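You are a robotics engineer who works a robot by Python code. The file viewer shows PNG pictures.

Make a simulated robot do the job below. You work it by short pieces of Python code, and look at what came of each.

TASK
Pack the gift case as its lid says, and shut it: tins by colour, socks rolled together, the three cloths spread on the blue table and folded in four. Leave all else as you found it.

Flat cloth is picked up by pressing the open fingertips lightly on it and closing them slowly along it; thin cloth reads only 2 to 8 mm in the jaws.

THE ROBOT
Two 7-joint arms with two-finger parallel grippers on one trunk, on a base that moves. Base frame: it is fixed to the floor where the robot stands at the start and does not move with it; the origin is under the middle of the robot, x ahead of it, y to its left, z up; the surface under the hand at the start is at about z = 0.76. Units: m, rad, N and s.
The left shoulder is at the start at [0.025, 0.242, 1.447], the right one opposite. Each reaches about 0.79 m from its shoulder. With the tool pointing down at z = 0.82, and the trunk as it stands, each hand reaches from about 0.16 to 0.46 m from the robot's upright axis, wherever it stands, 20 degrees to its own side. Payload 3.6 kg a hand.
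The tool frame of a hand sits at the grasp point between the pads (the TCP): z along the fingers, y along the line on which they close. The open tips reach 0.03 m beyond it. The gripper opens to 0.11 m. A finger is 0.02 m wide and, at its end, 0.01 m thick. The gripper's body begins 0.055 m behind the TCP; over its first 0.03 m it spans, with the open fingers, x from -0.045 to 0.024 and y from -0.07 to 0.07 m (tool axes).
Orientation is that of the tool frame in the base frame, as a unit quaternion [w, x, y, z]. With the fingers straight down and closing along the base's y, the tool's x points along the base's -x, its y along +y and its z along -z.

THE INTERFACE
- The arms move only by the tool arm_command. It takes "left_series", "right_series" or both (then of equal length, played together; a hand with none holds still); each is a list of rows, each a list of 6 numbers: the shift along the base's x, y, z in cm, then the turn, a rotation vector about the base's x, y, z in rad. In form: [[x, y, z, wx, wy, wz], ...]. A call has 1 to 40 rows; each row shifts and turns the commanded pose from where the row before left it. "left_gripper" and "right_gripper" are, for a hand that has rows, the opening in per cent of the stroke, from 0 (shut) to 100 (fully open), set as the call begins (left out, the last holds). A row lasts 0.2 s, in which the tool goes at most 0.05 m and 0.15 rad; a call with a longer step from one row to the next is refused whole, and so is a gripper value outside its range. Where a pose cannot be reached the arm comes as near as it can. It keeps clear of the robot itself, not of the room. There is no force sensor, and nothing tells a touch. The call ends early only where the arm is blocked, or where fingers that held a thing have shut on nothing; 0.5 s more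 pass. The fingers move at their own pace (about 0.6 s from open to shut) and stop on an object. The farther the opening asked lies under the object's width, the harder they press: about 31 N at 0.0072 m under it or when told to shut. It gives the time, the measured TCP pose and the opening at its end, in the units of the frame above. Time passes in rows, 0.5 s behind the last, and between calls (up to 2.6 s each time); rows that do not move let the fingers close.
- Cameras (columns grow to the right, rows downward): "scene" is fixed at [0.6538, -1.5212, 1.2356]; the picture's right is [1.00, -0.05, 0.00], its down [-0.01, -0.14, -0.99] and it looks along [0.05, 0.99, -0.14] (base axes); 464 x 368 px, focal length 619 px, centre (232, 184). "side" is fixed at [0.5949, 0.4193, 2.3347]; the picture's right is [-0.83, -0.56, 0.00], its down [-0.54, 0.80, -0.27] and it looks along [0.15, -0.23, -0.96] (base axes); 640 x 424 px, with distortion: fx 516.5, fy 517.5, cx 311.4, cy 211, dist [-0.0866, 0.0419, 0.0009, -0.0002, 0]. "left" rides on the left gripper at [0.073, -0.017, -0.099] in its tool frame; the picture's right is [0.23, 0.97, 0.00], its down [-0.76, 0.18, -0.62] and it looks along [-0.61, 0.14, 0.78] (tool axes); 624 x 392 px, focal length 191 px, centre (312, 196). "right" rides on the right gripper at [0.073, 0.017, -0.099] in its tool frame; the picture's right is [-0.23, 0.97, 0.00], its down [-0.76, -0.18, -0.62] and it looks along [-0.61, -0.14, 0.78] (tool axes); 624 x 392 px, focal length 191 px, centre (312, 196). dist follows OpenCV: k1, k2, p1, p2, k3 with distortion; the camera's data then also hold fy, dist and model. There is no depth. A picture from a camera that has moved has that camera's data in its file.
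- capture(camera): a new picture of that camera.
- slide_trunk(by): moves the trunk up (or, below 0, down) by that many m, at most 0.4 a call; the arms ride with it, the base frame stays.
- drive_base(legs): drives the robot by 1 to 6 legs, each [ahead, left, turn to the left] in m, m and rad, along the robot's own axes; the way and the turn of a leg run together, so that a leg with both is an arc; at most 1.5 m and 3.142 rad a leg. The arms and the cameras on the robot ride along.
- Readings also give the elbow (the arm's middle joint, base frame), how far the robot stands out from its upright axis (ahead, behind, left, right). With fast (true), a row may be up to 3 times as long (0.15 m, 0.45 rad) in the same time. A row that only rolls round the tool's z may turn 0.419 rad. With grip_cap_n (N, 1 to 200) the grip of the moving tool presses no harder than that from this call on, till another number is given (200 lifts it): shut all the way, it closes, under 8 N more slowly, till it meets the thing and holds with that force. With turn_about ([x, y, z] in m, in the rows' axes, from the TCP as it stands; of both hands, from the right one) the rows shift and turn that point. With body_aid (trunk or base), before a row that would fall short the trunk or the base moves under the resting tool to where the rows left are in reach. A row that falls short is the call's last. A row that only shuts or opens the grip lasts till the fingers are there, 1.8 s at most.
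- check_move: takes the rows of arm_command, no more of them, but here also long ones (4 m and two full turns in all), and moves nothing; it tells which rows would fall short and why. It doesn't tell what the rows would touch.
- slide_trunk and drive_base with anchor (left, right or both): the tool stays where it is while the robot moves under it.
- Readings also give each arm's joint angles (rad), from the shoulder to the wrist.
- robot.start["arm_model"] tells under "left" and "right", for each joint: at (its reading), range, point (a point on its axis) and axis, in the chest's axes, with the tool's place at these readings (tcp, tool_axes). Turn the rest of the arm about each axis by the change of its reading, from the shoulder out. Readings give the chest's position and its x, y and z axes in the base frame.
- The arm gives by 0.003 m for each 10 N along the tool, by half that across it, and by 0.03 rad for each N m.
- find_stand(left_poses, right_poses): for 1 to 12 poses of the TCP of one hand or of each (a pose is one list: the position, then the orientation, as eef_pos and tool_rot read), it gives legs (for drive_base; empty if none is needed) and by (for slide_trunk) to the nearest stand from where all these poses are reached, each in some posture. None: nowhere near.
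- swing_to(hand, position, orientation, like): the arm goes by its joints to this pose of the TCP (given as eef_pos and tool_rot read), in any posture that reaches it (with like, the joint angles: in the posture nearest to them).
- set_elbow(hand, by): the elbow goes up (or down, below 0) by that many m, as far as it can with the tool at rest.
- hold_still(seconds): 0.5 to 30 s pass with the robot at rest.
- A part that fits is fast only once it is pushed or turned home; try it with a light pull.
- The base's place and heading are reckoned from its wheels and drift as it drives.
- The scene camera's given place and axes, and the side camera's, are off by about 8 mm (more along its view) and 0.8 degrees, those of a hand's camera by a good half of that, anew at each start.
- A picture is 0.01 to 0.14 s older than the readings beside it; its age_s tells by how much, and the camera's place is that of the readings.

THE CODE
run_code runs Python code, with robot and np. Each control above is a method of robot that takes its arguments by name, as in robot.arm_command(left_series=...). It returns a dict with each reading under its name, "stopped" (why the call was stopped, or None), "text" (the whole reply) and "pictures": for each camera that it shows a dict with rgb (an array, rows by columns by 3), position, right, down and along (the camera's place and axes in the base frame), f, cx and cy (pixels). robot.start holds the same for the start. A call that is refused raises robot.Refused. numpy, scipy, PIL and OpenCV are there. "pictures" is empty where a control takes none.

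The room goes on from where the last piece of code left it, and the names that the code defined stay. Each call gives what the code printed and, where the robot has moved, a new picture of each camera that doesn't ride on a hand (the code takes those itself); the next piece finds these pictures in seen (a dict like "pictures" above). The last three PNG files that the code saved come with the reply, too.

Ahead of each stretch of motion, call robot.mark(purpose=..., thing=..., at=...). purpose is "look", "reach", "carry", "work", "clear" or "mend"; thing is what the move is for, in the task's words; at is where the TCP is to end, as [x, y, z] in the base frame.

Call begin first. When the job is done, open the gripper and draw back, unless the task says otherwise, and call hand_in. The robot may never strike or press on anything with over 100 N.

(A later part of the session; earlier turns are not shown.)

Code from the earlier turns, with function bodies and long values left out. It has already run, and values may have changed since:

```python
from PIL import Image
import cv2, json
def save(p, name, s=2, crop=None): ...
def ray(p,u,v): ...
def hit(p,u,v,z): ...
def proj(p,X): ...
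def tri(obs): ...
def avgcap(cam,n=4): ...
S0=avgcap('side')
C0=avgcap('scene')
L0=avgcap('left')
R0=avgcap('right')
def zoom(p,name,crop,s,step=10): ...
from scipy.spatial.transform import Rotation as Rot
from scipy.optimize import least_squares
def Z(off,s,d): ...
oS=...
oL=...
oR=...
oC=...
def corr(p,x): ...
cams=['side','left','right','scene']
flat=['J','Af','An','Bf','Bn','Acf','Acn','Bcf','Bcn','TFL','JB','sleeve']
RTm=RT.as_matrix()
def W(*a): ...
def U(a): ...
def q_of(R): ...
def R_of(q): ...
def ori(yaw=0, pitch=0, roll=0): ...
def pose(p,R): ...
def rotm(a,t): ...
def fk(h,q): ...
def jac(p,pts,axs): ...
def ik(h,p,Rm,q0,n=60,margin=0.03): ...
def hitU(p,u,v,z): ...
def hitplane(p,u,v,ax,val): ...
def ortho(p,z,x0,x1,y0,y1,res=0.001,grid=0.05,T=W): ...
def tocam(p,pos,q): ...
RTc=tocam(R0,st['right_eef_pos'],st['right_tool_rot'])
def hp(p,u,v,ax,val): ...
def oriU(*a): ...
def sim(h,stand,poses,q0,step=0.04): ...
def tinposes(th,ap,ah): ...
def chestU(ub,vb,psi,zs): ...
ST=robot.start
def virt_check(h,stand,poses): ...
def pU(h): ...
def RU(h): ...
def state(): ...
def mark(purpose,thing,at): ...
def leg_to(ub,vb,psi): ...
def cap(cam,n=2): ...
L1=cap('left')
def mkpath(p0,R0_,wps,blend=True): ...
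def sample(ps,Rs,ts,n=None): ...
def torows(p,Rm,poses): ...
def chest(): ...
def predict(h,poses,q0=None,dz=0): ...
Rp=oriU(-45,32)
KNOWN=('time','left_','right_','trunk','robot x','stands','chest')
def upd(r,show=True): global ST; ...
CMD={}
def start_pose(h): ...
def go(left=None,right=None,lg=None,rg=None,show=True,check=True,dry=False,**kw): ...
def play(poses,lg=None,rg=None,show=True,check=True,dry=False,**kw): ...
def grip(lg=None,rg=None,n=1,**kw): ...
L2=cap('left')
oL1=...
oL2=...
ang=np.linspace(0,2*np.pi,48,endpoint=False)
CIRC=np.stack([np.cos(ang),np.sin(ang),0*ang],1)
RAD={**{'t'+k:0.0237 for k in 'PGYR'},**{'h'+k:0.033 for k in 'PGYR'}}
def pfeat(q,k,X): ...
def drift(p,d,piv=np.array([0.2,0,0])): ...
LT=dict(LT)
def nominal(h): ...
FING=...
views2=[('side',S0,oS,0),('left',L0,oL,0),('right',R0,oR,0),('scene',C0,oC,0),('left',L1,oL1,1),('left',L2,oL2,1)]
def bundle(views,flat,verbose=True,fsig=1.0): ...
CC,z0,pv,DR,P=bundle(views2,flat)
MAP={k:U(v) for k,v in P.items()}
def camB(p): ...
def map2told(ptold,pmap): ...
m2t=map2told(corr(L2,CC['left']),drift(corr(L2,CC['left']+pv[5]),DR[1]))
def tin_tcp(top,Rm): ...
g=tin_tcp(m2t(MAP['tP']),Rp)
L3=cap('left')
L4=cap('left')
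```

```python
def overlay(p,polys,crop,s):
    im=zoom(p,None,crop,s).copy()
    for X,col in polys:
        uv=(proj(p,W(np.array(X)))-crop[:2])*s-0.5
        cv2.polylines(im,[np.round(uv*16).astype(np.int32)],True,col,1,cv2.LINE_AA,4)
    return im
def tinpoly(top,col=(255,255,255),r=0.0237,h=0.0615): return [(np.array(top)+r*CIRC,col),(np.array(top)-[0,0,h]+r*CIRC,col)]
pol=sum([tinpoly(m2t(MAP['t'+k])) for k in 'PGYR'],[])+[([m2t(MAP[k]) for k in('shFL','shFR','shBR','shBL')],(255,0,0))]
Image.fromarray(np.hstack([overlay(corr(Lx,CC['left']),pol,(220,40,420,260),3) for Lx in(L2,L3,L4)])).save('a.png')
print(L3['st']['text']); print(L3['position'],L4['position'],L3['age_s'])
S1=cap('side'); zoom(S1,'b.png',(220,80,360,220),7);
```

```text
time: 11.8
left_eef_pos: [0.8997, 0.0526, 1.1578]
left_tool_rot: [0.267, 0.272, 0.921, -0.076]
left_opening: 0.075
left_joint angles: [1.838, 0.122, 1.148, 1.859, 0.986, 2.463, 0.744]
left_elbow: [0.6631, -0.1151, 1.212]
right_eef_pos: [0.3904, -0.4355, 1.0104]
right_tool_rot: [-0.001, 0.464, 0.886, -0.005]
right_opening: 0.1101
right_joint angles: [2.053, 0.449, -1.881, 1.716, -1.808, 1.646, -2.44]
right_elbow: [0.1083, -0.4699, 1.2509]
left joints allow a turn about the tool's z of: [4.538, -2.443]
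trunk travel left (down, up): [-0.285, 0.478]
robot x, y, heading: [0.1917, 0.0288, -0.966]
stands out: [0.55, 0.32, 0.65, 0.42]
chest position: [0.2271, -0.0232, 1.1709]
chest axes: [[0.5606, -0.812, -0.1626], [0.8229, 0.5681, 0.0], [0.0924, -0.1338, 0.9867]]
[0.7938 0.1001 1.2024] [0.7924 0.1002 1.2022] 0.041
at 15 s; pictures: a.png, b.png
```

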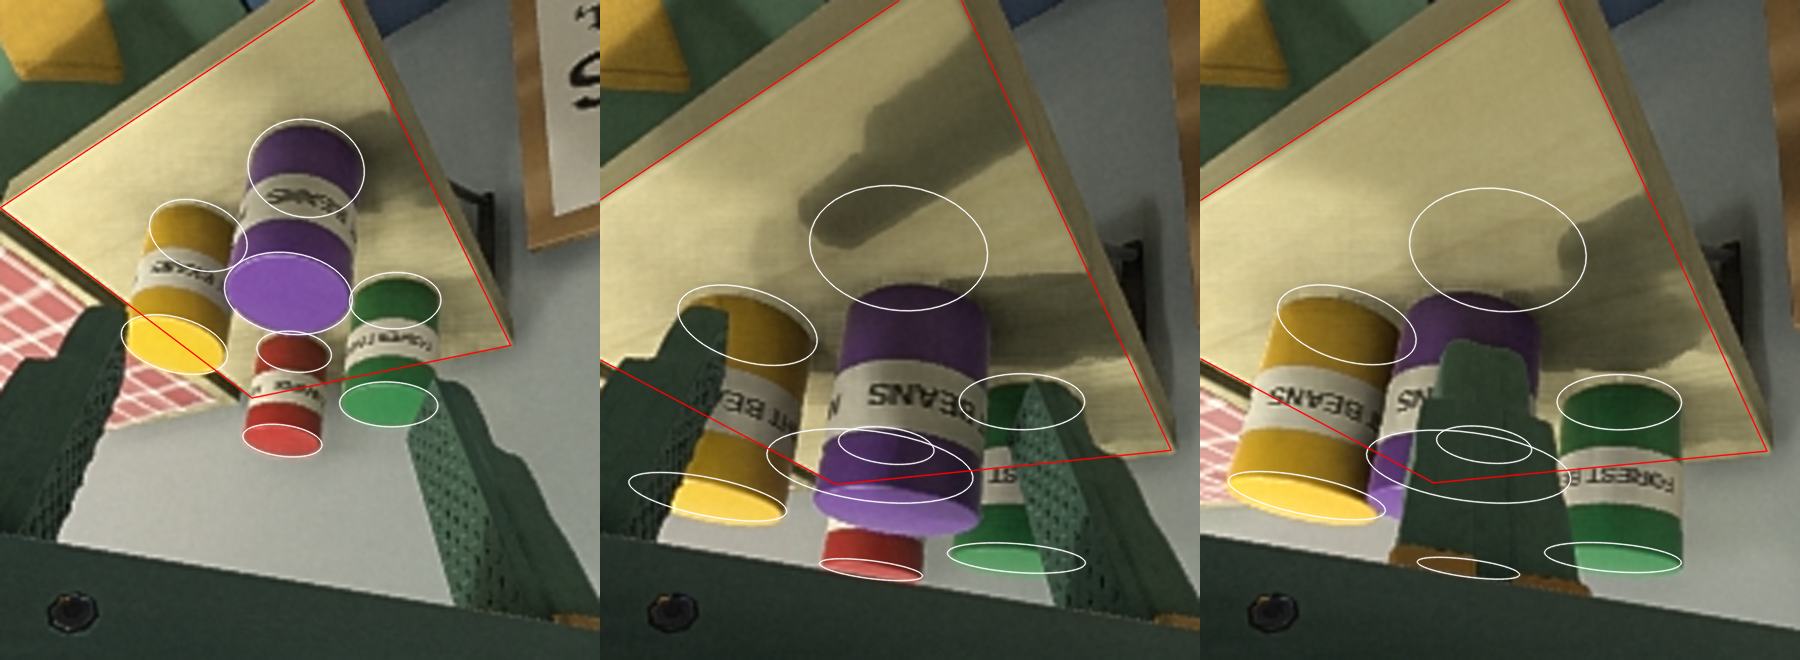

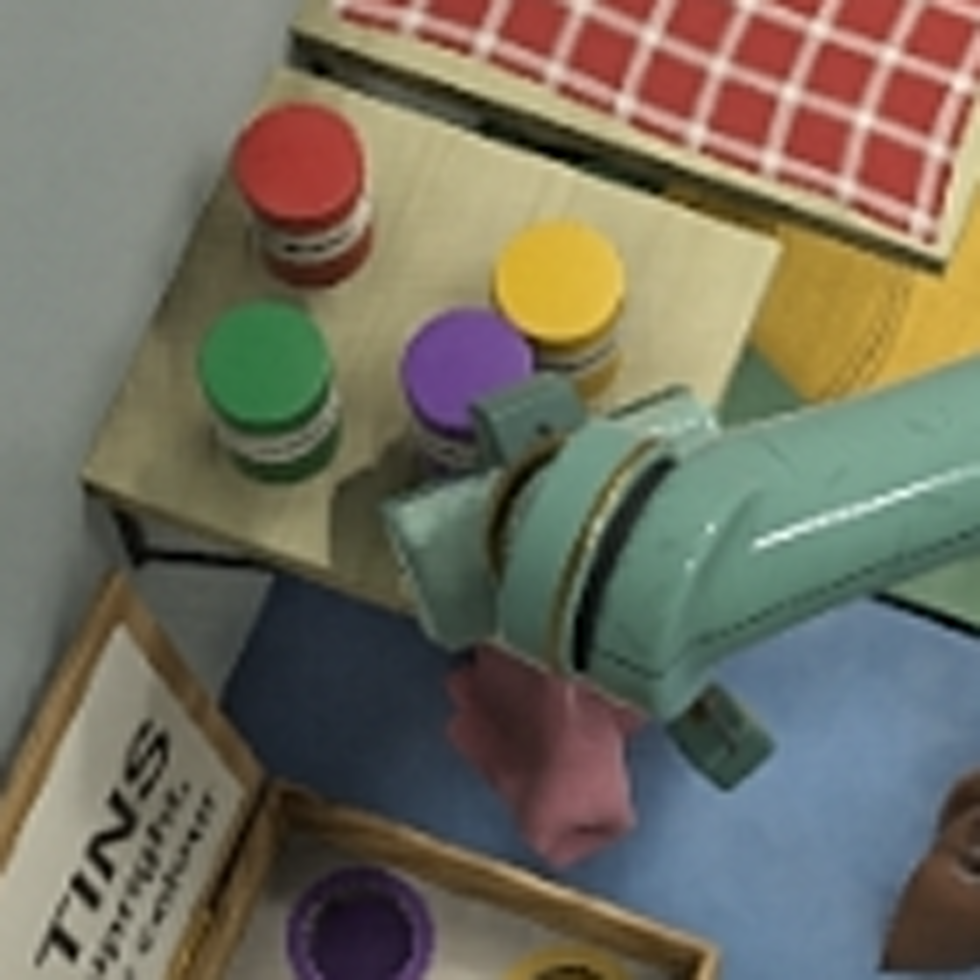

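```python
def colmask(rgb,k):
    hsv=cv2.cvtColor(rgb,cv2.COLOR_RGB2HSV).astype(int); H,S,V=hsv[...,0],hsv[...,1],hsv[...,2]
    return {'P':(H>122)&(H<150)&(S>70),'G':(H>58)&(H<80)&(S>130),'Y':(H>17)&(H<29)&(S>170),'R':((H<6)|(H>174))&(S>130)}[k]
def bbfit(p,bb,r,z,x0):
    def res(x):
        uv=proj(p,W(np.r_[x[:2],z if z is not None else x[2]]+r*CIRC)); v=np.r_[uv[:,0].min(),uv[:,0].max(),uv[:,1].min(),uv[:,1].max()]-bb
        return v[~np.isnan(v)]
    s=least_squares(res,x0,x_scale=0.01); return s.x,s.fun
q3=corr(L3,CC['left'])
x,f=bbfit(q3,np.array([220+215/3,220+381/3,40+485/3,40+535/3]),0.0237,None,[0.92,-0.17,1.16]); print(x,f)
Rm=RU('left'); print('in tool',Rm.T@(x-U(L3['st']['left_eef_pos'])))
S0c=corr(S0,CC['side']); C0c=corr(C0,CC['scene'])
print('now',hitU(S0c,220+467/7,80+371/7,1.1625), hitU(S0c,220+559/7,80+282/7,1.1625))
print(torows(U(L2['st']['left_eef_pos']),Rp,sample(*mkpath(U(L2['st']['left_eef_pos']),Rp,[(g-0.02*Rp[:,2],Rp,0.03),(g,Rp,0.01)]))))
zoom(L3,'a.png',(230,110,410,260),7); zoom(L2,'b.png',(260,60,380,180),8);
```

```text
[ 0.9288 -0.1597  1.1599] [-0.0418  0.0405  0.1238 -0.1585]
in tool [-0.0357  0.0135  0.0202]
now [ 0.9218 -0.1764  1.1625] [ 0.9042 -0.2204  1.1625]
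[[1.29377, -0.63407, -2.43661, 0.0, -0.0, -0.0], [1.29377, -0.63407, -2.43661, 0.0, 0.0, 0.0], [1.18936, -0.59053, -2.24089, 0.0, 0.0, 0.0], [0.42085, -0.27, -0.80019, 0.0, 0.0, 0.0], [0.42085, -0.27, -0.80019, 0.0, 0.0, 0.0]]
at 15 s; pictures: a.png, b.png
```

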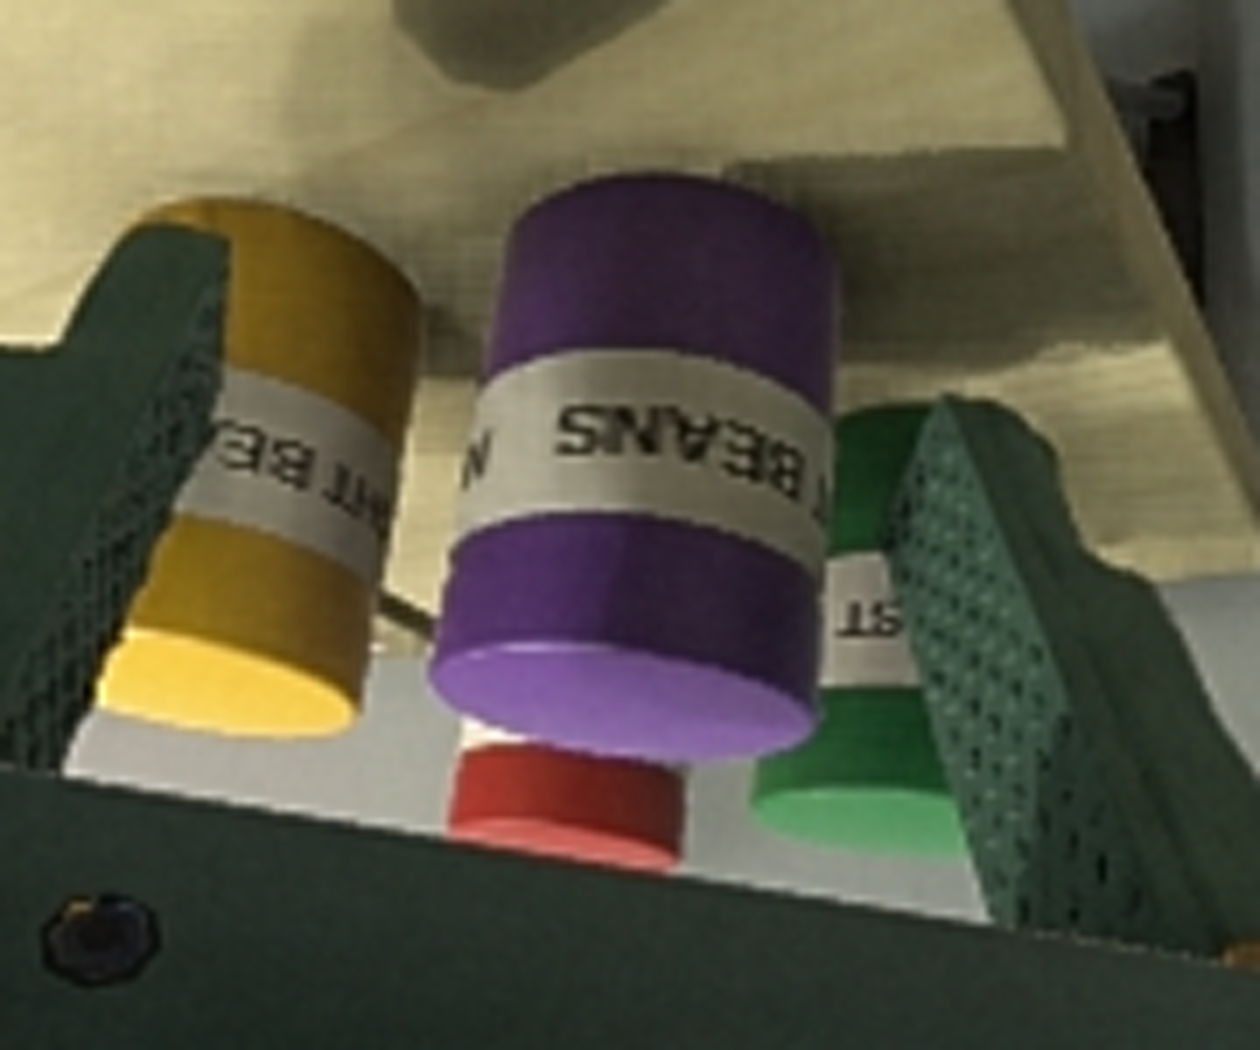

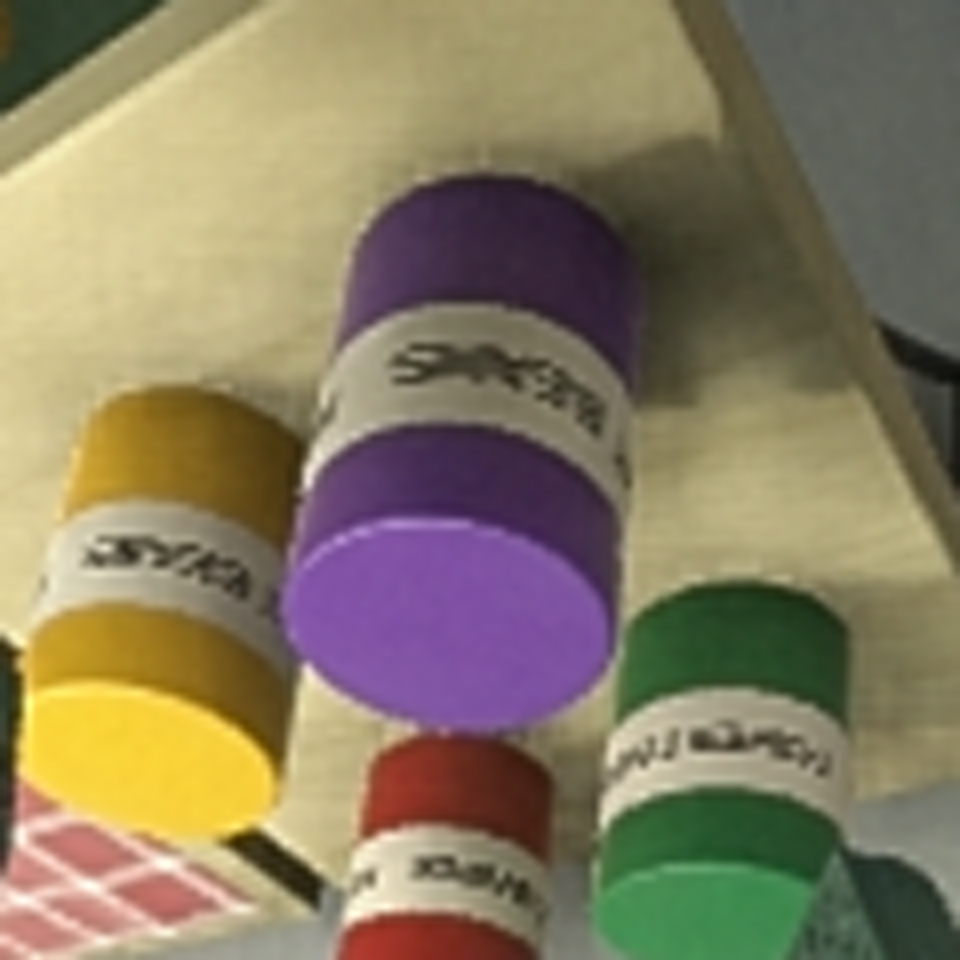

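```python
def boxpts(x0,x1,y0,y1,z0,z1,d=0.004):
    ax=[np.linspace(a,b,max(2,int(abs(b-a)/d)+1)) for a,b in((x0,x1),(y0,y1),(z0,z1))]
    G=np.stack(np.meshgrid(*ax,indexing='ij'),-1); m=np.zeros(G.shape[:3],bool); m[[0,-1]]=1; m[:,[0,-1]]=1; m[:,:,[0,-1]]=1
    return G[m]
def hand_pts(op,h='left',body=True):
    o=op/2; pts=[]
    for s in(1,-1):
        pts+=[boxpts(-.01,.01,s*o,s*(o+.01),.004,.03),boxpts(-.0105,.0105,s*o,s*(o+.016),-.055,.004)]
    if body:
        s=-1 if h=='left' else 1
        pts+=[boxpts(-.024,.024,-.057,.057,-.105,-.055,.01),boxpts(-.046,-.024,-.025,.025,-.105,-.065,.01),boxpts(.06,.095,s*.017-.018,s*.017+.018,-.125,-.088,.01),boxpts(-.045,.045,-.045,.045,-.24,-.105,.02)]
    return np.vstack(pts)
def d_cyl(X,top,r=0.0237,h=0.0615):
    dr=np.linalg.norm(X[:,:2]-top[:2],axis=1)-r; dz=np.abs(X[:,2]-(top[2]-h/2))-h/2
    return (np.hypot(np.maximum(dr,0),np.maximum(dz,0))+np.minimum(np.maximum(dr,dz),0)).min()
TOPS={'P':np.array([0.9218,-0.1764,1.1625]),'Y':np.array([0.9042,-0.2204,1.1625]),'G':MAP['tG'].copy(),'R':MAP['tR'].copy()}
def clear(k,al,op,others,th=32):
    Rm=oriU(al,th); X=hand_pts(op)@Rm.T+tin_tcp(TOPS[k],Rm)
    return {o:round(1000*min(d_cyl(X+[0,0,dz],TOPS[o]) for dz in(0,0.01))) for o in others}
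for al in(-45,-30,-20,-10,0): print('G',al,[clear('G',al,op,'PR') for op in(0.07,0.08)])
for al in(-70,-80,-90,-100): print('P',al,[clear('P',al,op,'YR') for op in(0.05,0.07,0.085)])
o=predict('left',sample(*mkpath(U(L2['st']['left_eef_pos']),Rp,[(g,Rp,0.02)])),q0=L2['st']['left_joint angles'])
print(o[-1][1],ST['left_joint angles'])
```

```text
G -45 [{'P': -6, 'R': 31}, {'P': -7, 'R': 31}]
G -30 [{'P': 0, 'R': 20}, {'P': 0, 'R': 19}]
G -20 [{'P': 7, 'R': 13}, {'P': 7, 'R': 11}]
G -10 [{'P': 13, 'R': 10}, {'P': 13, 'R': 6}]
G 0 [{'P': 19, 'R': 9}, {'P': 21, 'R': 4}]
P -70 [{'Y': -3, 'R': 49}, {'Y': -3, 'R': 45}, {'Y': 0, 'R': 44}]
P -80 [{'Y': 2, 'R': 45}, {'Y': 4, 'R': 39}, {'Y': 7, 'R': 36}]
P -90 [{'Y': 6, 'R': 42}, {'Y': 10, 'R': 35}, {'Y': 15, 'R': 29}]
P -100 [{'Y': 11, 'R': 42}, {'Y': 17, 'R': 33}, {'Y': 22, 'R': 26}]
[1.8033 0.1395 1.1192 1.8543 0.9502 2.5494 0.7005] [1.838, 0.12, 1.147, 1.868, 0.986, 2.464, 0.745]
at 15 s; pictures: none, as the robot has not moved
```

```python
KNOWN=KNOWN+('left joints allow','right joints allow')
RG=oriU(-10,32); gG=tin_tcp(m2t(MAP['tG']),RG)
mark('mend','green tin',gG-0.05*RG[:,2])
p0=CMD['left'][0]
go(left=[(p0+[-0.01,0.01,0.02],Rp,0.015),(p0+[0.0,0.005,0.06],oriU(-35,32),0.025),(gG-0.05*RG[:,2]+[0,0,0.005],RG,0.02)],lg=0.072)
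L5=cap('left')
m2t_old=m2t
pol=sum([tinpoly(m2t(TOPS[k])) for k in 'PGYR'],[])+[([m2t(MAP[k]) for k in('shFL','shFR','shBR','shBL')],(255,0,0))]
Image.fromarray(overlay(corr(L5,CC['left']),pol,(200,40,420,260),6)).save('a.png')
```

```text
left err mm [-0.6  0.5 -0.7] rot [ 0.002 -0.001  0.004]
t 17.3 base [ 0.1934 -0.0128] -67.7 chest [ 0.2169 -0.071   1.1712] out [0.55, 0.32, 0.7, 0.42]
  left [ 0.9534 -0.1416  1.2046] z [ 0.52 -0.09 -0.85] y [0.17 0.99 0.  ] open 0.072 elbow [ 0.67 -0.22  1.17] q [1.67 0.31 0.82 1.55 1.15 2.43 1.64]
  right [ 0.2884 -0.509   1.0104] z [-0.01 -0.01 -1.  ] y [ 0.92  0.38 -0.01] open 0.1101 elbow [ 0.01 -0.48  1.25] q [ 2.05  0.45 -1.88  1.72 -1.81  1.65 -2.44]
at 17 s; pictures: scene, side, a.png
```

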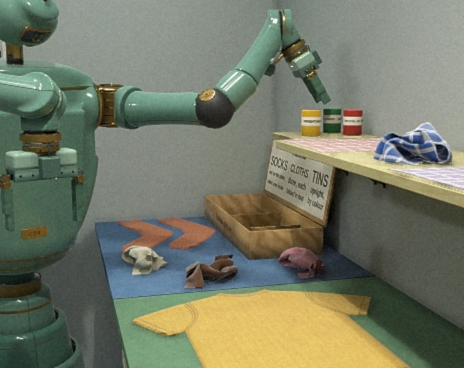

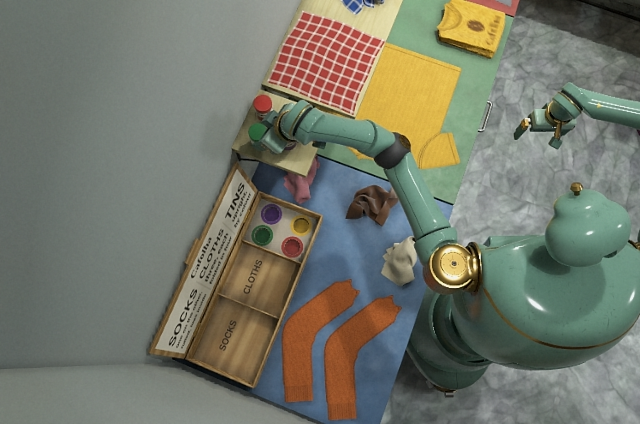

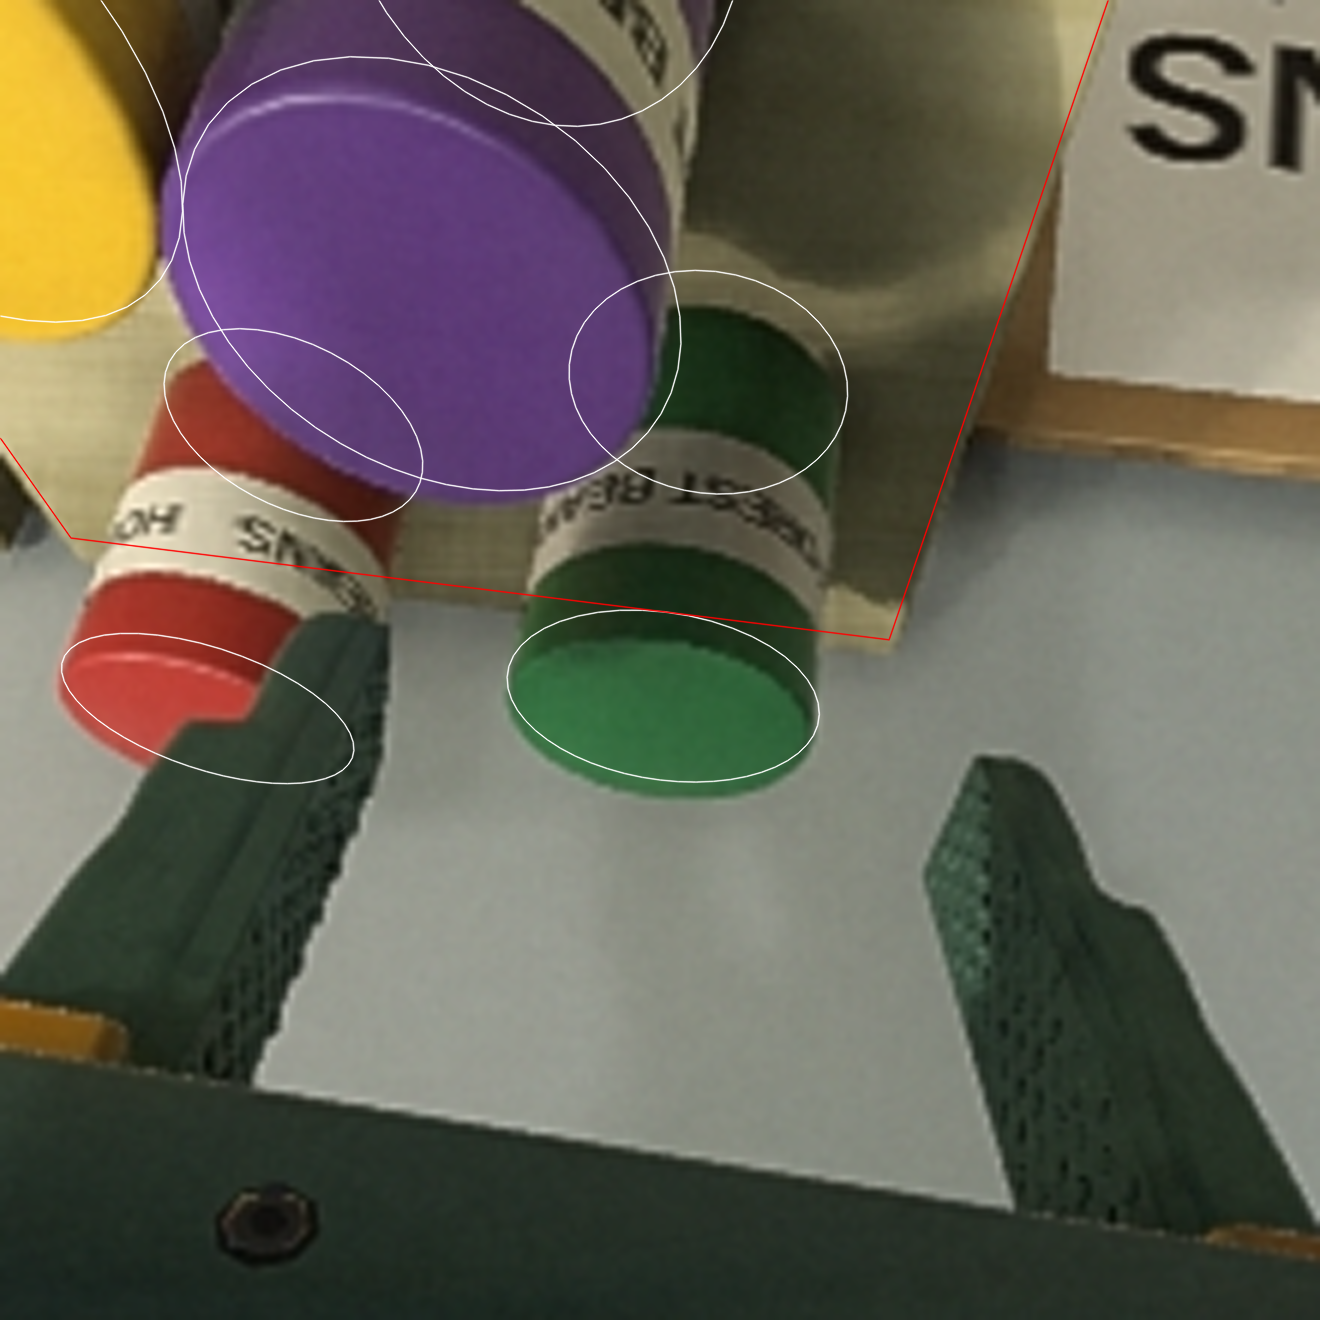

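```python
def topfit(p,off,s,bb,x0,cam='left'):
    q=corr(p,CC[cam]); b=np.array([off[0]+bb[0]/s,off[0]+bb[1]/s,off[1]+bb[2]/s,off[1]+bb[3]/s])
    x,f=bbfit(q,b,0.0237,None,x0); print('top',x,f.round(2),'in tool',(RTm.T@R_of(p['st'][cam+'_tool_rot']).as_matrix()).T@(x-U(p['st'][cam+'_eef_pos']))); return x
tG=topfit(L5,(200,40),6,(507,815,638,799),MAP['tG'])
tP_=topfit(L5,(200,40),6,(165,655,95,503),MAP['tG'])
gG=tin_tcp(tG,RG); print(gG,CMD['left'][0])
mark('reach','green tin',gG)
go(left=[(gG,RG,0.007)])
L6=cap('left')
Image.fromarray(overlay(corr(L6,CC['left']),tinpoly(tG)+tinpoly(tP_),(200,40,420,260),5)).save('a.png')
```

```text
top [ 0.9933 -0.1484  1.1612] [ 0.1  -0.1  -0.18  0.22] in tool [-0.0113 -0.      0.0582]
top [ 0.9256 -0.1741  1.1598] [ 0.31 -0.33 -0.32  0.47] in tool [ 0.0423 -0.0368  0.0263]
[ 0.9839 -0.1468  1.1595] [ 0.954  -0.1421  1.2053]
left err mm [-0.1  0.6 -0.7] rot [ 0.001 -0.006  0.002]
t 19.3 base [ 0.1934 -0.0128] -67.7 chest [ 0.217  -0.071   1.1712] out [0.55, 0.32, 0.72, 0.42]
  left [ 0.9838 -0.1462  1.1588] z [ 0.53 -0.09 -0.85] y [0.17 0.99 0.  ] open 0.072 elbow [ 0.68 -0.2   1.13] q [1.51 0.39 0.83 1.5  1.39 2.37 1.79]
  right [ 0.2885 -0.5092  1.0103] z [-0.01 -0.01 -1.  ] y [ 0.92  0.38 -0.01] open 0.1101 elbow [ 0.01 -0.48  1.25] q [ 2.05  0.45 -1.88  1.72 -1.81  1.65 -2.44]
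at 19 s; pictures: scene, side, a.png
```

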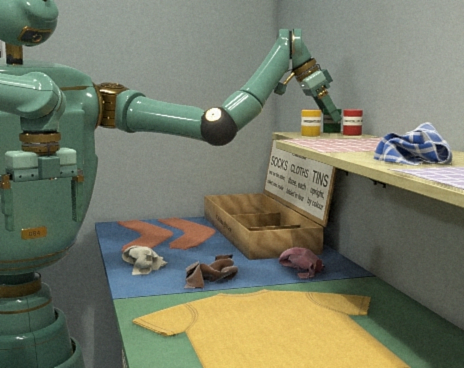

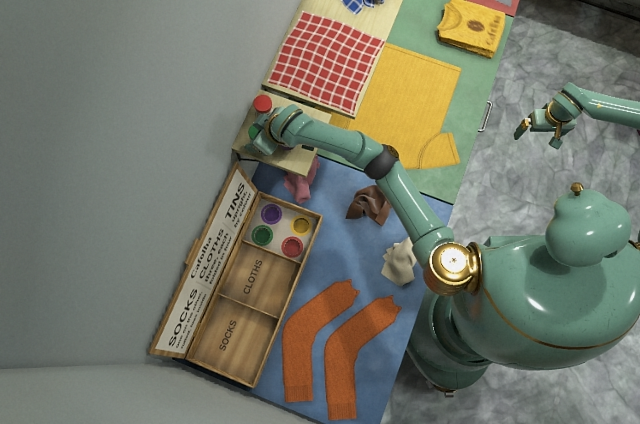

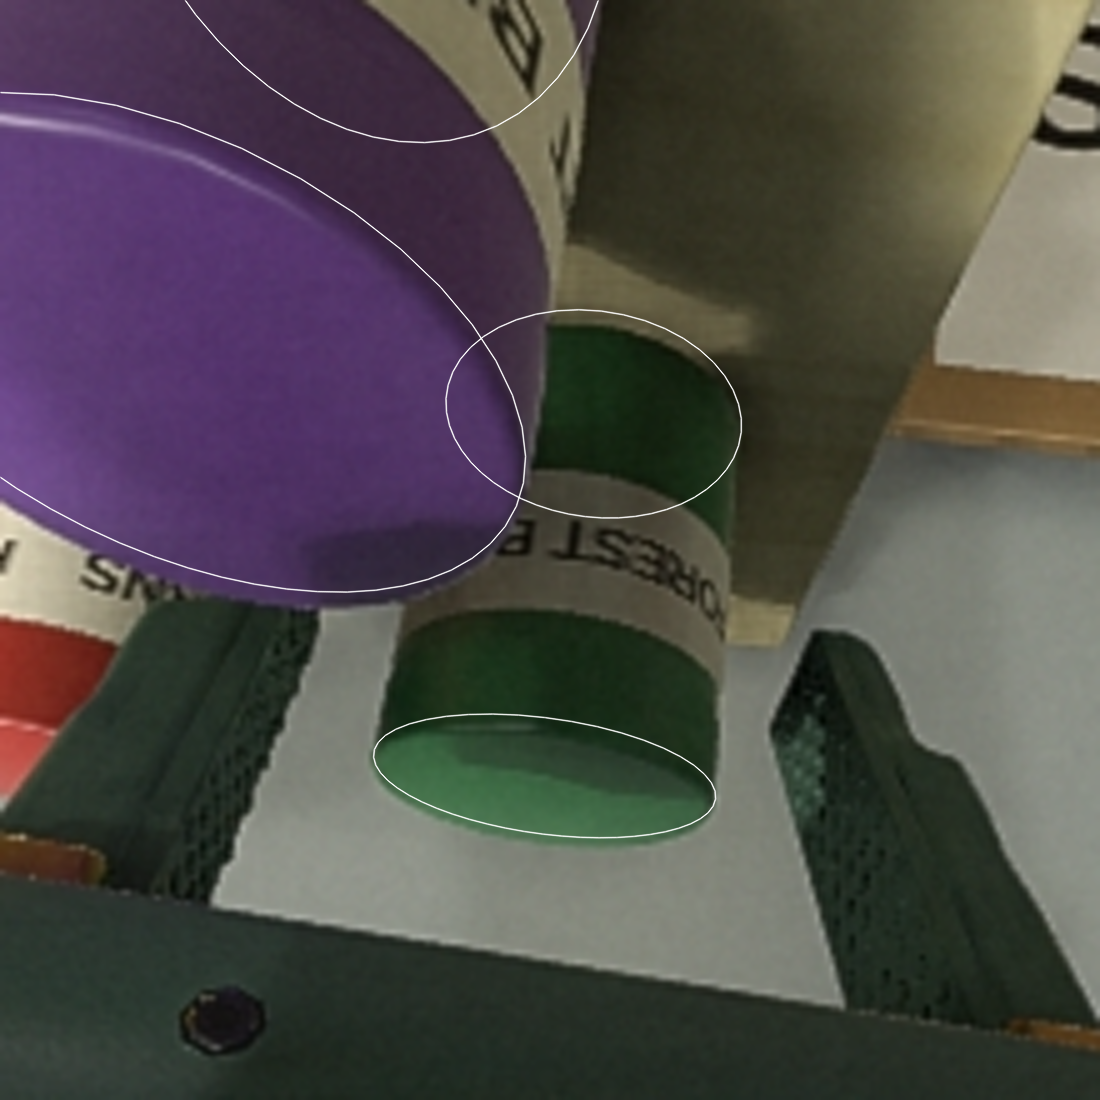

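```python
BOX={'shelf':((0.844,-0.293,1.08),(1.06,-0.11,1.102)),'shelf2':((0.782,-1.3,1.085),(1.06,-0.303,1.112)),'back':((1.056,-2,0),(1.3,1,3)),'wall':((-1,0.475,0),(1.3,0.8,3)),
 'table':((0.414,-1.3,0.7),(1.06,0.464,0.759)),'caseF':((0.789,-0.094,0.7),(0.797,0.44,0.838)),'caseB':((0.991,-0.094,0.7),(0.999,0.44,0.838)),'caseR':((0.789,-0.094,0.7),(0.999,-0.086,0.838)),'caseL':((0.789,0.432,0.7),(0.999,0.44,0.838))}
for i in range(7): BOX['lid%d'%i]=((0.997+0.0047*i,-0.096,0.84+0.03*i),(1.05,0.44,0.87+0.03*i))
def d_box(X,b):
    lo,hi=np.array(b[0]),np.array(b[1]); d=np.maximum(lo-X,X-hi)
    return np.linalg.norm(np.maximum(d,0),axis=1)+np.minimum(d.max(1),0)
def clearance(h,poses,op,lim=0.03,skip=(),q0=None):
    o=predict(h,poses,q0); hp_=hand_pts(op,h); best={}
    for i,((p,Rm),(e,q,pts)) in enumerate(zip(poses,o)):
        A=np.vstack([np.linspace(pts[a],pts[b],6) for a,b in((1,3),(3,4),(4,5))]); X=hp_@Rm.T+p
        for k,b in BOX.items():
            if k in skip: continue
            for nm,d in(('arm',d_box(A,b).min()-0.05),('hand',d_box(X,b).min())):
                kk=(k.rstrip('0123456789') if k.startswith('lid') else k,nm)
                if d<lim and d<best.get(kk,(9,0))[0]: best[kk]=(round(float(d),3),i)
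    print(h,len(poses),'rows; ik err',round(max(x[0] for x in o),4),'end q',o[-1][1].round(2),'elbow',o[-1][2][3].round(2),best)
    return o
def plan(h,wps): return sample(*mkpath(*start_pose(h),wps))
tG=topfit(L6,(200,40),5,(374,716,725,846),MAP['tG'])
grip(lg=0,grip_cap_n=20,show=False); print(ST['left_opening'])
assert ST['left_opening']>0.04
L7=cap('left')
RH=oriU(-65,32); hG=m2t(MAP['hG'])
pre=tin_tcp(hG+[0,0,0.0615+0.022],RH)
p0=CMD['left'][0]
wps=[(p0+[0,0,0.018],RG,0.01),(p0+[-0.015,0.05,0.025],oriU(-22,32),0.02),((0.92,0.03,1.16),oriU(-50,32),0.035),((0.915,0.04,1.05),RH,0.035),(pre+[-0.012,0,0.06],RH,0.035),(pre,RH,0.015)]
ps=plan('left',wps); clearance('left',ps,0.047)
Image.fromarray(overlay(corr(L7,CC['left']),tinpoly(tG),(200,40,420,260),4)).save('a.png')
```

```text
top [ 0.9937 -0.1482  1.1624] [-0.01  0.01  0.02 -0.03] in tool [-0.0104 -0.0003  0.0023]
0.0456
left 20 rows; ik err 0.0002 end q [1.68 0.79 2.04 1.46 1.43 1.82 0.25] elbow [ 0.75 -0.09  1.14] {('lid', 'hand'): (0.018, 19), ('caseB', 'hand'): (0.013, 19)}
at 21 s; pictures: scene, side, a.png
```

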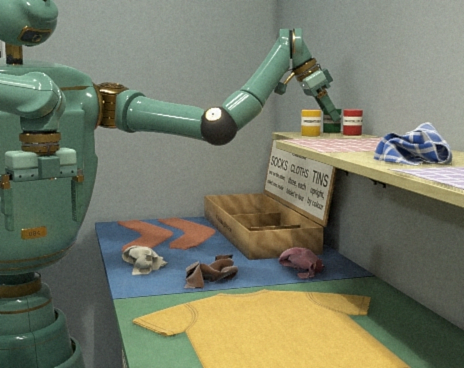

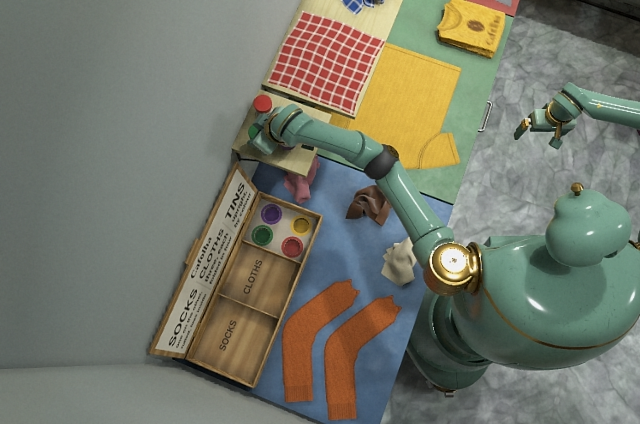

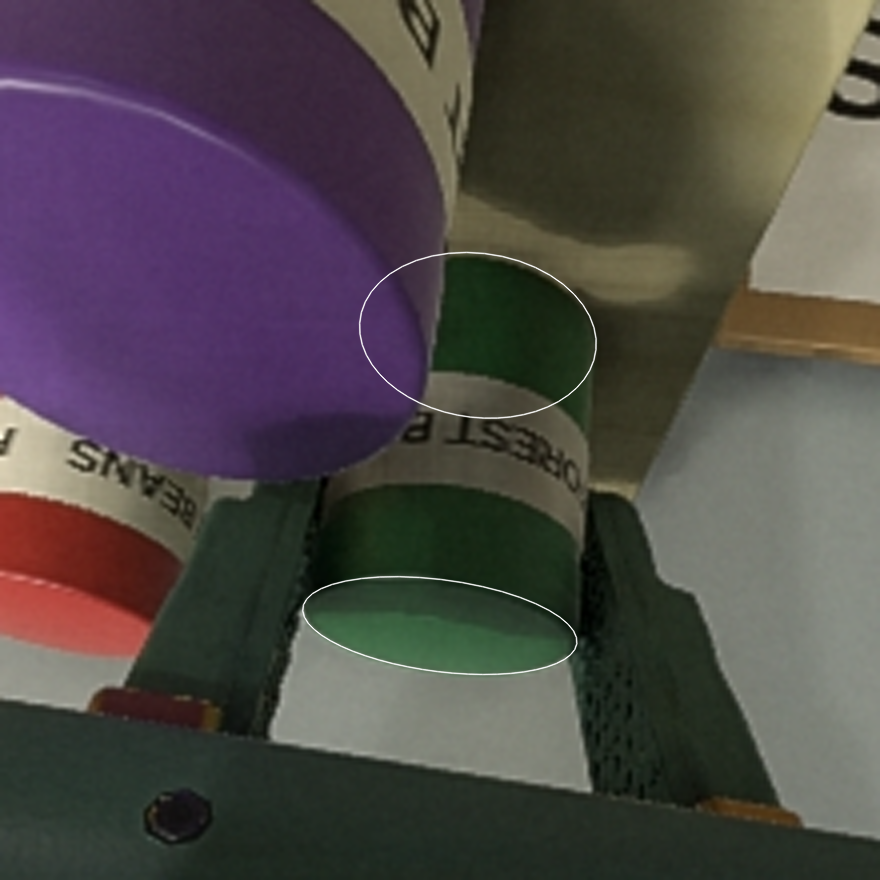

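```python
mark('carry','green tin',pre)
play({'left':ps})
L8=cap('left')
def holepoly(c,col=(255,0,0)): return [(np.array(c)+0.033*CIRC,col),(np.array(c)+0.0255*CIRC,col)]
TT=np.array([-0.0104,-0.0003,0.0023])
def held(): return pU('left')+RU('left')@TT
pol=tinpoly(held())+sum([holepoly(m2t(MAP['h'+k])) for k in 'PGYR'],[])
Image.fromarray(overlay(corr(L8,CC['left']),pol,(180,0,420,240),6)).save('a.png')
```

```text
left err mm [ 0.3  0.8 -1.3] rot [-0.004 -0.004  0.006]
t 25.1 base [ 0.1934 -0.0128] -67.7 chest [ 0.2173 -0.0709  1.1716] out [0.55, 0.32, 0.76, 0.42]
  left [0.9387 0.0348 0.8625] z [ 0.23 -0.48 -0.85] y [0.9  0.43 0.  ] open 0.0456 elbow [ 0.75 -0.09  1.15] q [1.69 0.8  2.04 1.46 1.44 1.8  0.25]
  right [ 0.2886 -0.509   1.0104] z [-0.01 -0.01 -1.  ] y [ 0.92  0.38 -0.01] open 0.1101 elbow [ 0.01 -0.48  1.25] q [ 2.05  0.45 -1.88  1.72 -1.81  1.64 -2.44]
at 25 s; pictures: scene, side, a.png
```

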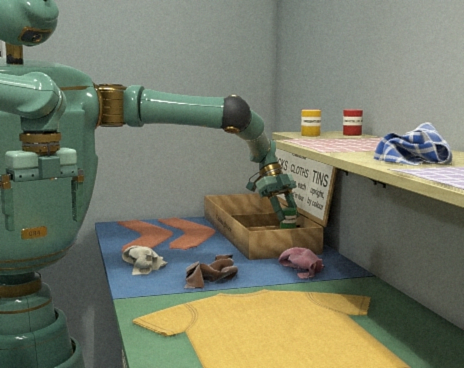

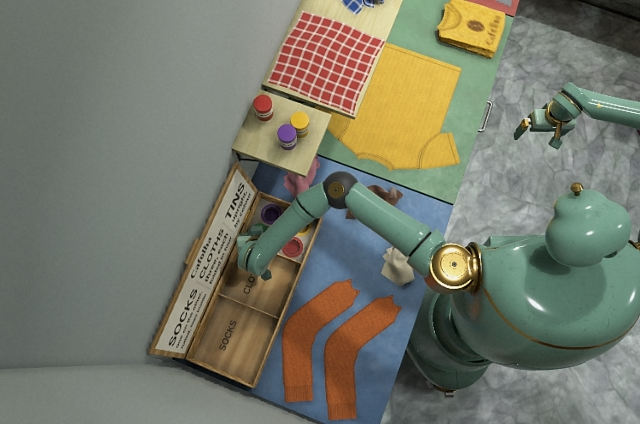

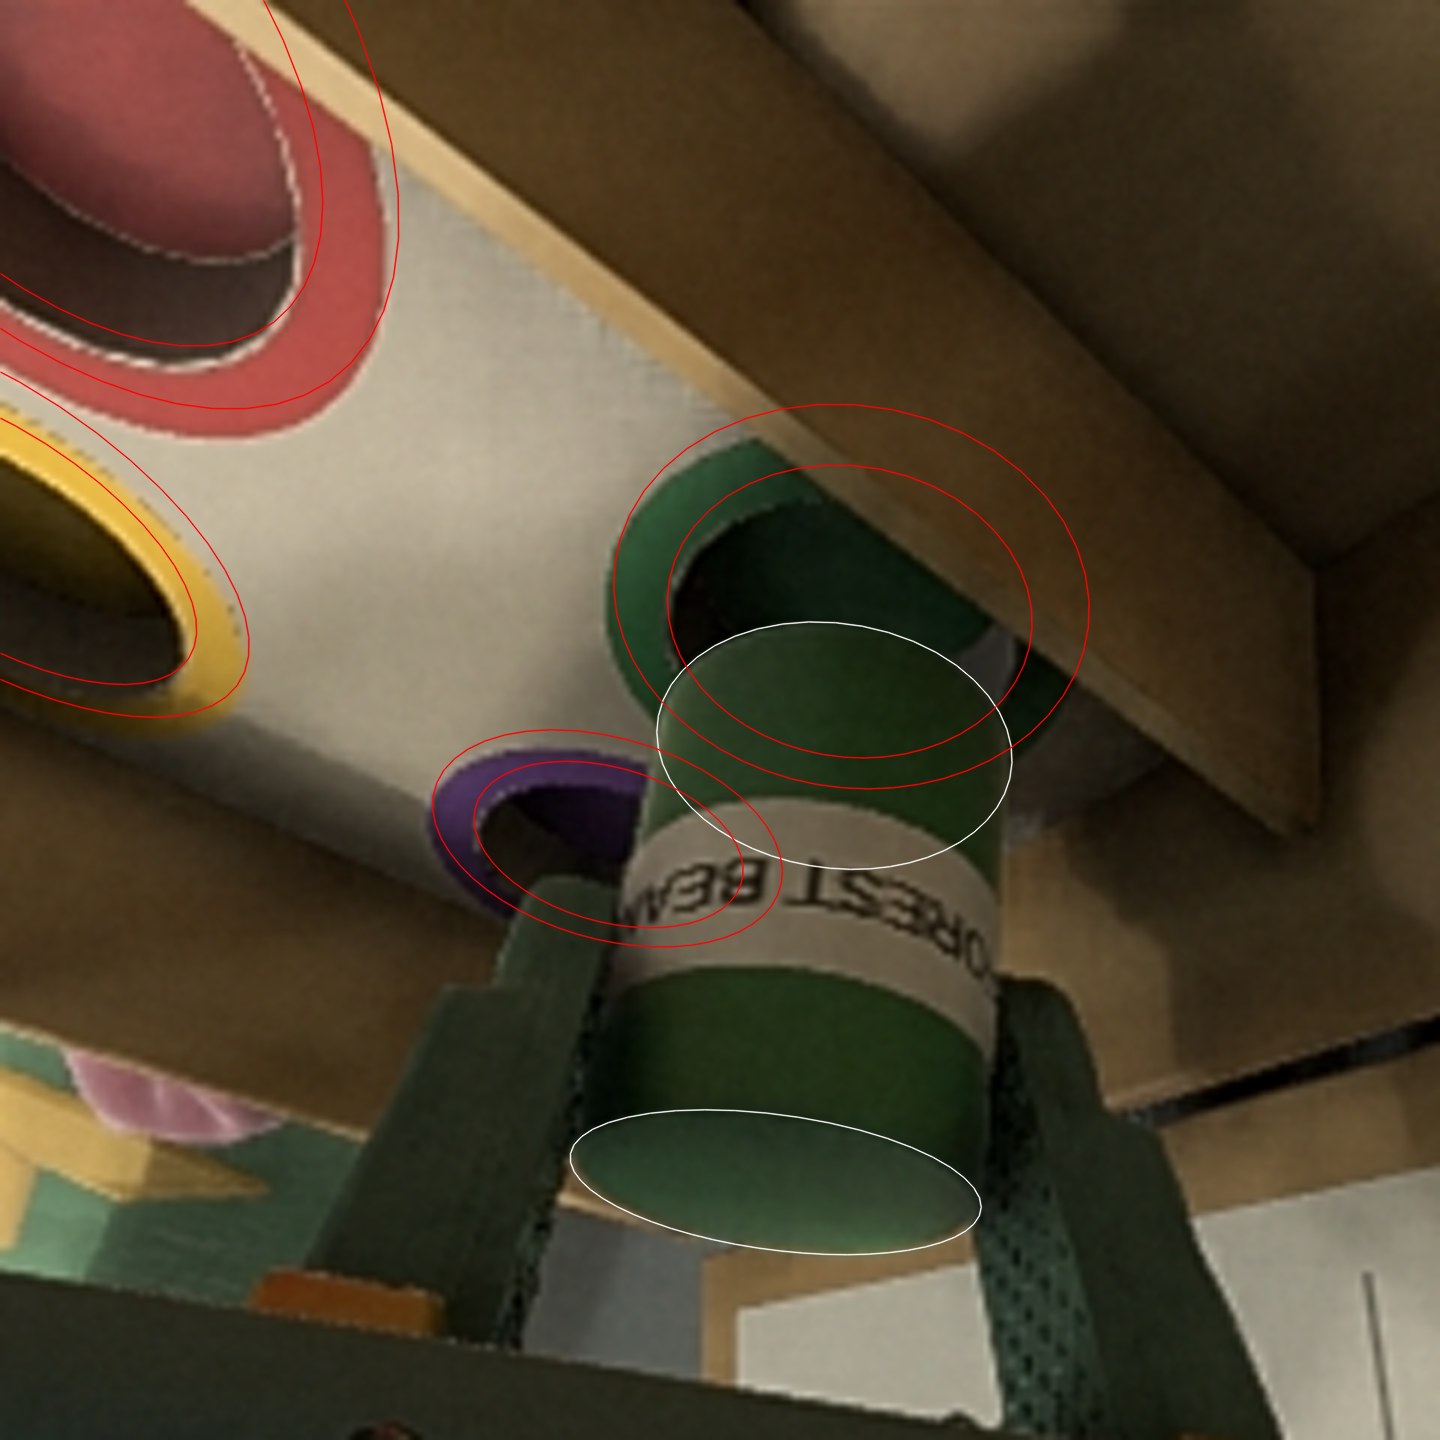

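```python
from scipy.ndimage import map_coordinates
def samp(img,uv): return np.stack([map_coordinates(img[...,c].astype(float),[uv[:,1]-0.5,uv[:,0]-0.5],order=1,mode='nearest') for c in range(3)],1)
def chrom(c): return c/(c.sum(-1,keepdims=True)+1e-6)
def hsv(c): return cv2.cvtColor(np.clip(c,0,255).astype(np.uint8)[None],cv2.COLOR_RGB2HSV)[0].astype(int)
def iscol(c,k):
    H,S,V=hsv(c[None])[0]
    return {'P':122<H<152 and S>70,'G':55<H<85 and S>90,'Y':16<H<29 and S>150,'R':(H<6 or H>173) and S>110}[k]
def ringfit(p,init,keys='PGYR',ro=0.0332,it=3,name=None):
    q=corr(p,CC['left']); base={k:MAP['h'+k] for k in keys}; c0=np.mean([MAP['h'+k] for k in 'PGYR'],0)
    x=np.r_[init,0,0,0,ro]
    def cen(x,k): return c0+x[:3]+Rot.from_rotvec(x[3:6]).apply(MAP['h'+k]-c0)
    for i in range(it):
        obs=[]
        for k in keys:
            for a in np.linspace(0,2*np.pi,72,endpoint=False):
                d=Rot.from_rotvec(x[3:6]).apply([np.cos(a),np.sin(a),0]); w=0.0065 if i==0 else 0.004
                rr=np.linspace(x[6]-w,x[6]+w,41); uv=proj(q,W(cen(x,k)+rr[:,None]*d))
                if uv.min()<2 or uv[:,0].max()>621 or uv[:,1].max()>389 or np.linalg.norm(uv[0]-uv[-1])<3: continue
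                c=samp(p['rgb'],uv); ci,co=c[:5].mean(0),c[-5:].mean(0); H,S,V=hsv(co[None])[0]
                if not(iscol(ci,k) and S<75 and 8<H<40 and V>35): continue
                t=(c-ci)@(co-ci)/((co-ci)@(co-ci)); 
                if np.abs(np.diff(t)).sum()>1.5: continue
                j=np.argmax(t>0.5); f=(0.5-t[j-1])/(t[j]-t[j-1]); obs.append((k,uv[j-1]+f*(uv[j]-uv[j-1]),np.linalg.norm(uv[0]-uv[-1])/(2*w)))
        def res(x):
            n=Rot.from_rotvec(x[3:6]).apply([0,0,1]); r=[]
            for k,uv,sc in obs:
                o,d=ray(q,*uv); o=U(o); d=U(d); c=cen(x,k); X=o+d*((c-o)@n)/(d@n); r.append((np.linalg.norm(X-c)-x[6])*sc/0.5)
            return np.r_[r,x[3:6]/0.005,(x[6]-ro)/0.0003,(x[:3]-init)/0.005]
        s=least_squares(res,x,loss='soft_l1',x_scale=0.001); x=s.x
    print('rings',x,'n',{k:sum(o[0]==k for o in obs) for k in keys},'rms',np.sqrt(np.mean(s.fun[:len(obs)]**2)).round(2)*0.5,'sd',np.sqrt(np.diag(np.linalg.inv(s.jac.T@s.jac)))[:3])
    return {k:cen(x,k) for k in 'PGYR'},x
HO,xr=ringfit(L8,m2t(MAP['hG'])-MAP['hG']+[-0.002,-0.002,0.003])
print(HO['G'],'tin bottom',held()-[0,0,0.0615])
pol=tinpoly(held())+sum([[(HO[k]+xr[6]*CIRC,(255,0,0)),(HO[k]+0.025*CIRC,(255,0,0))] for k in 'PGYR'],[])
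Image.fromarray(overlay(corr(L8,CC['left']),pol,(130,0,420,240),5)).save('a.png')
```

```text
rings [-0.0009  0.0035  0.0004  0.0012  0.0027  0.011   0.0331] n {'P': 19, 'G': 19, 'Y': 46, 'R': 35} rms 0.19 sd [0.     0.0002 0.0002]
[0.9424 0.0238 0.7847] tin bottom [0.9427 0.0256 0.8046]
at 25 s; pictures: a.png
```

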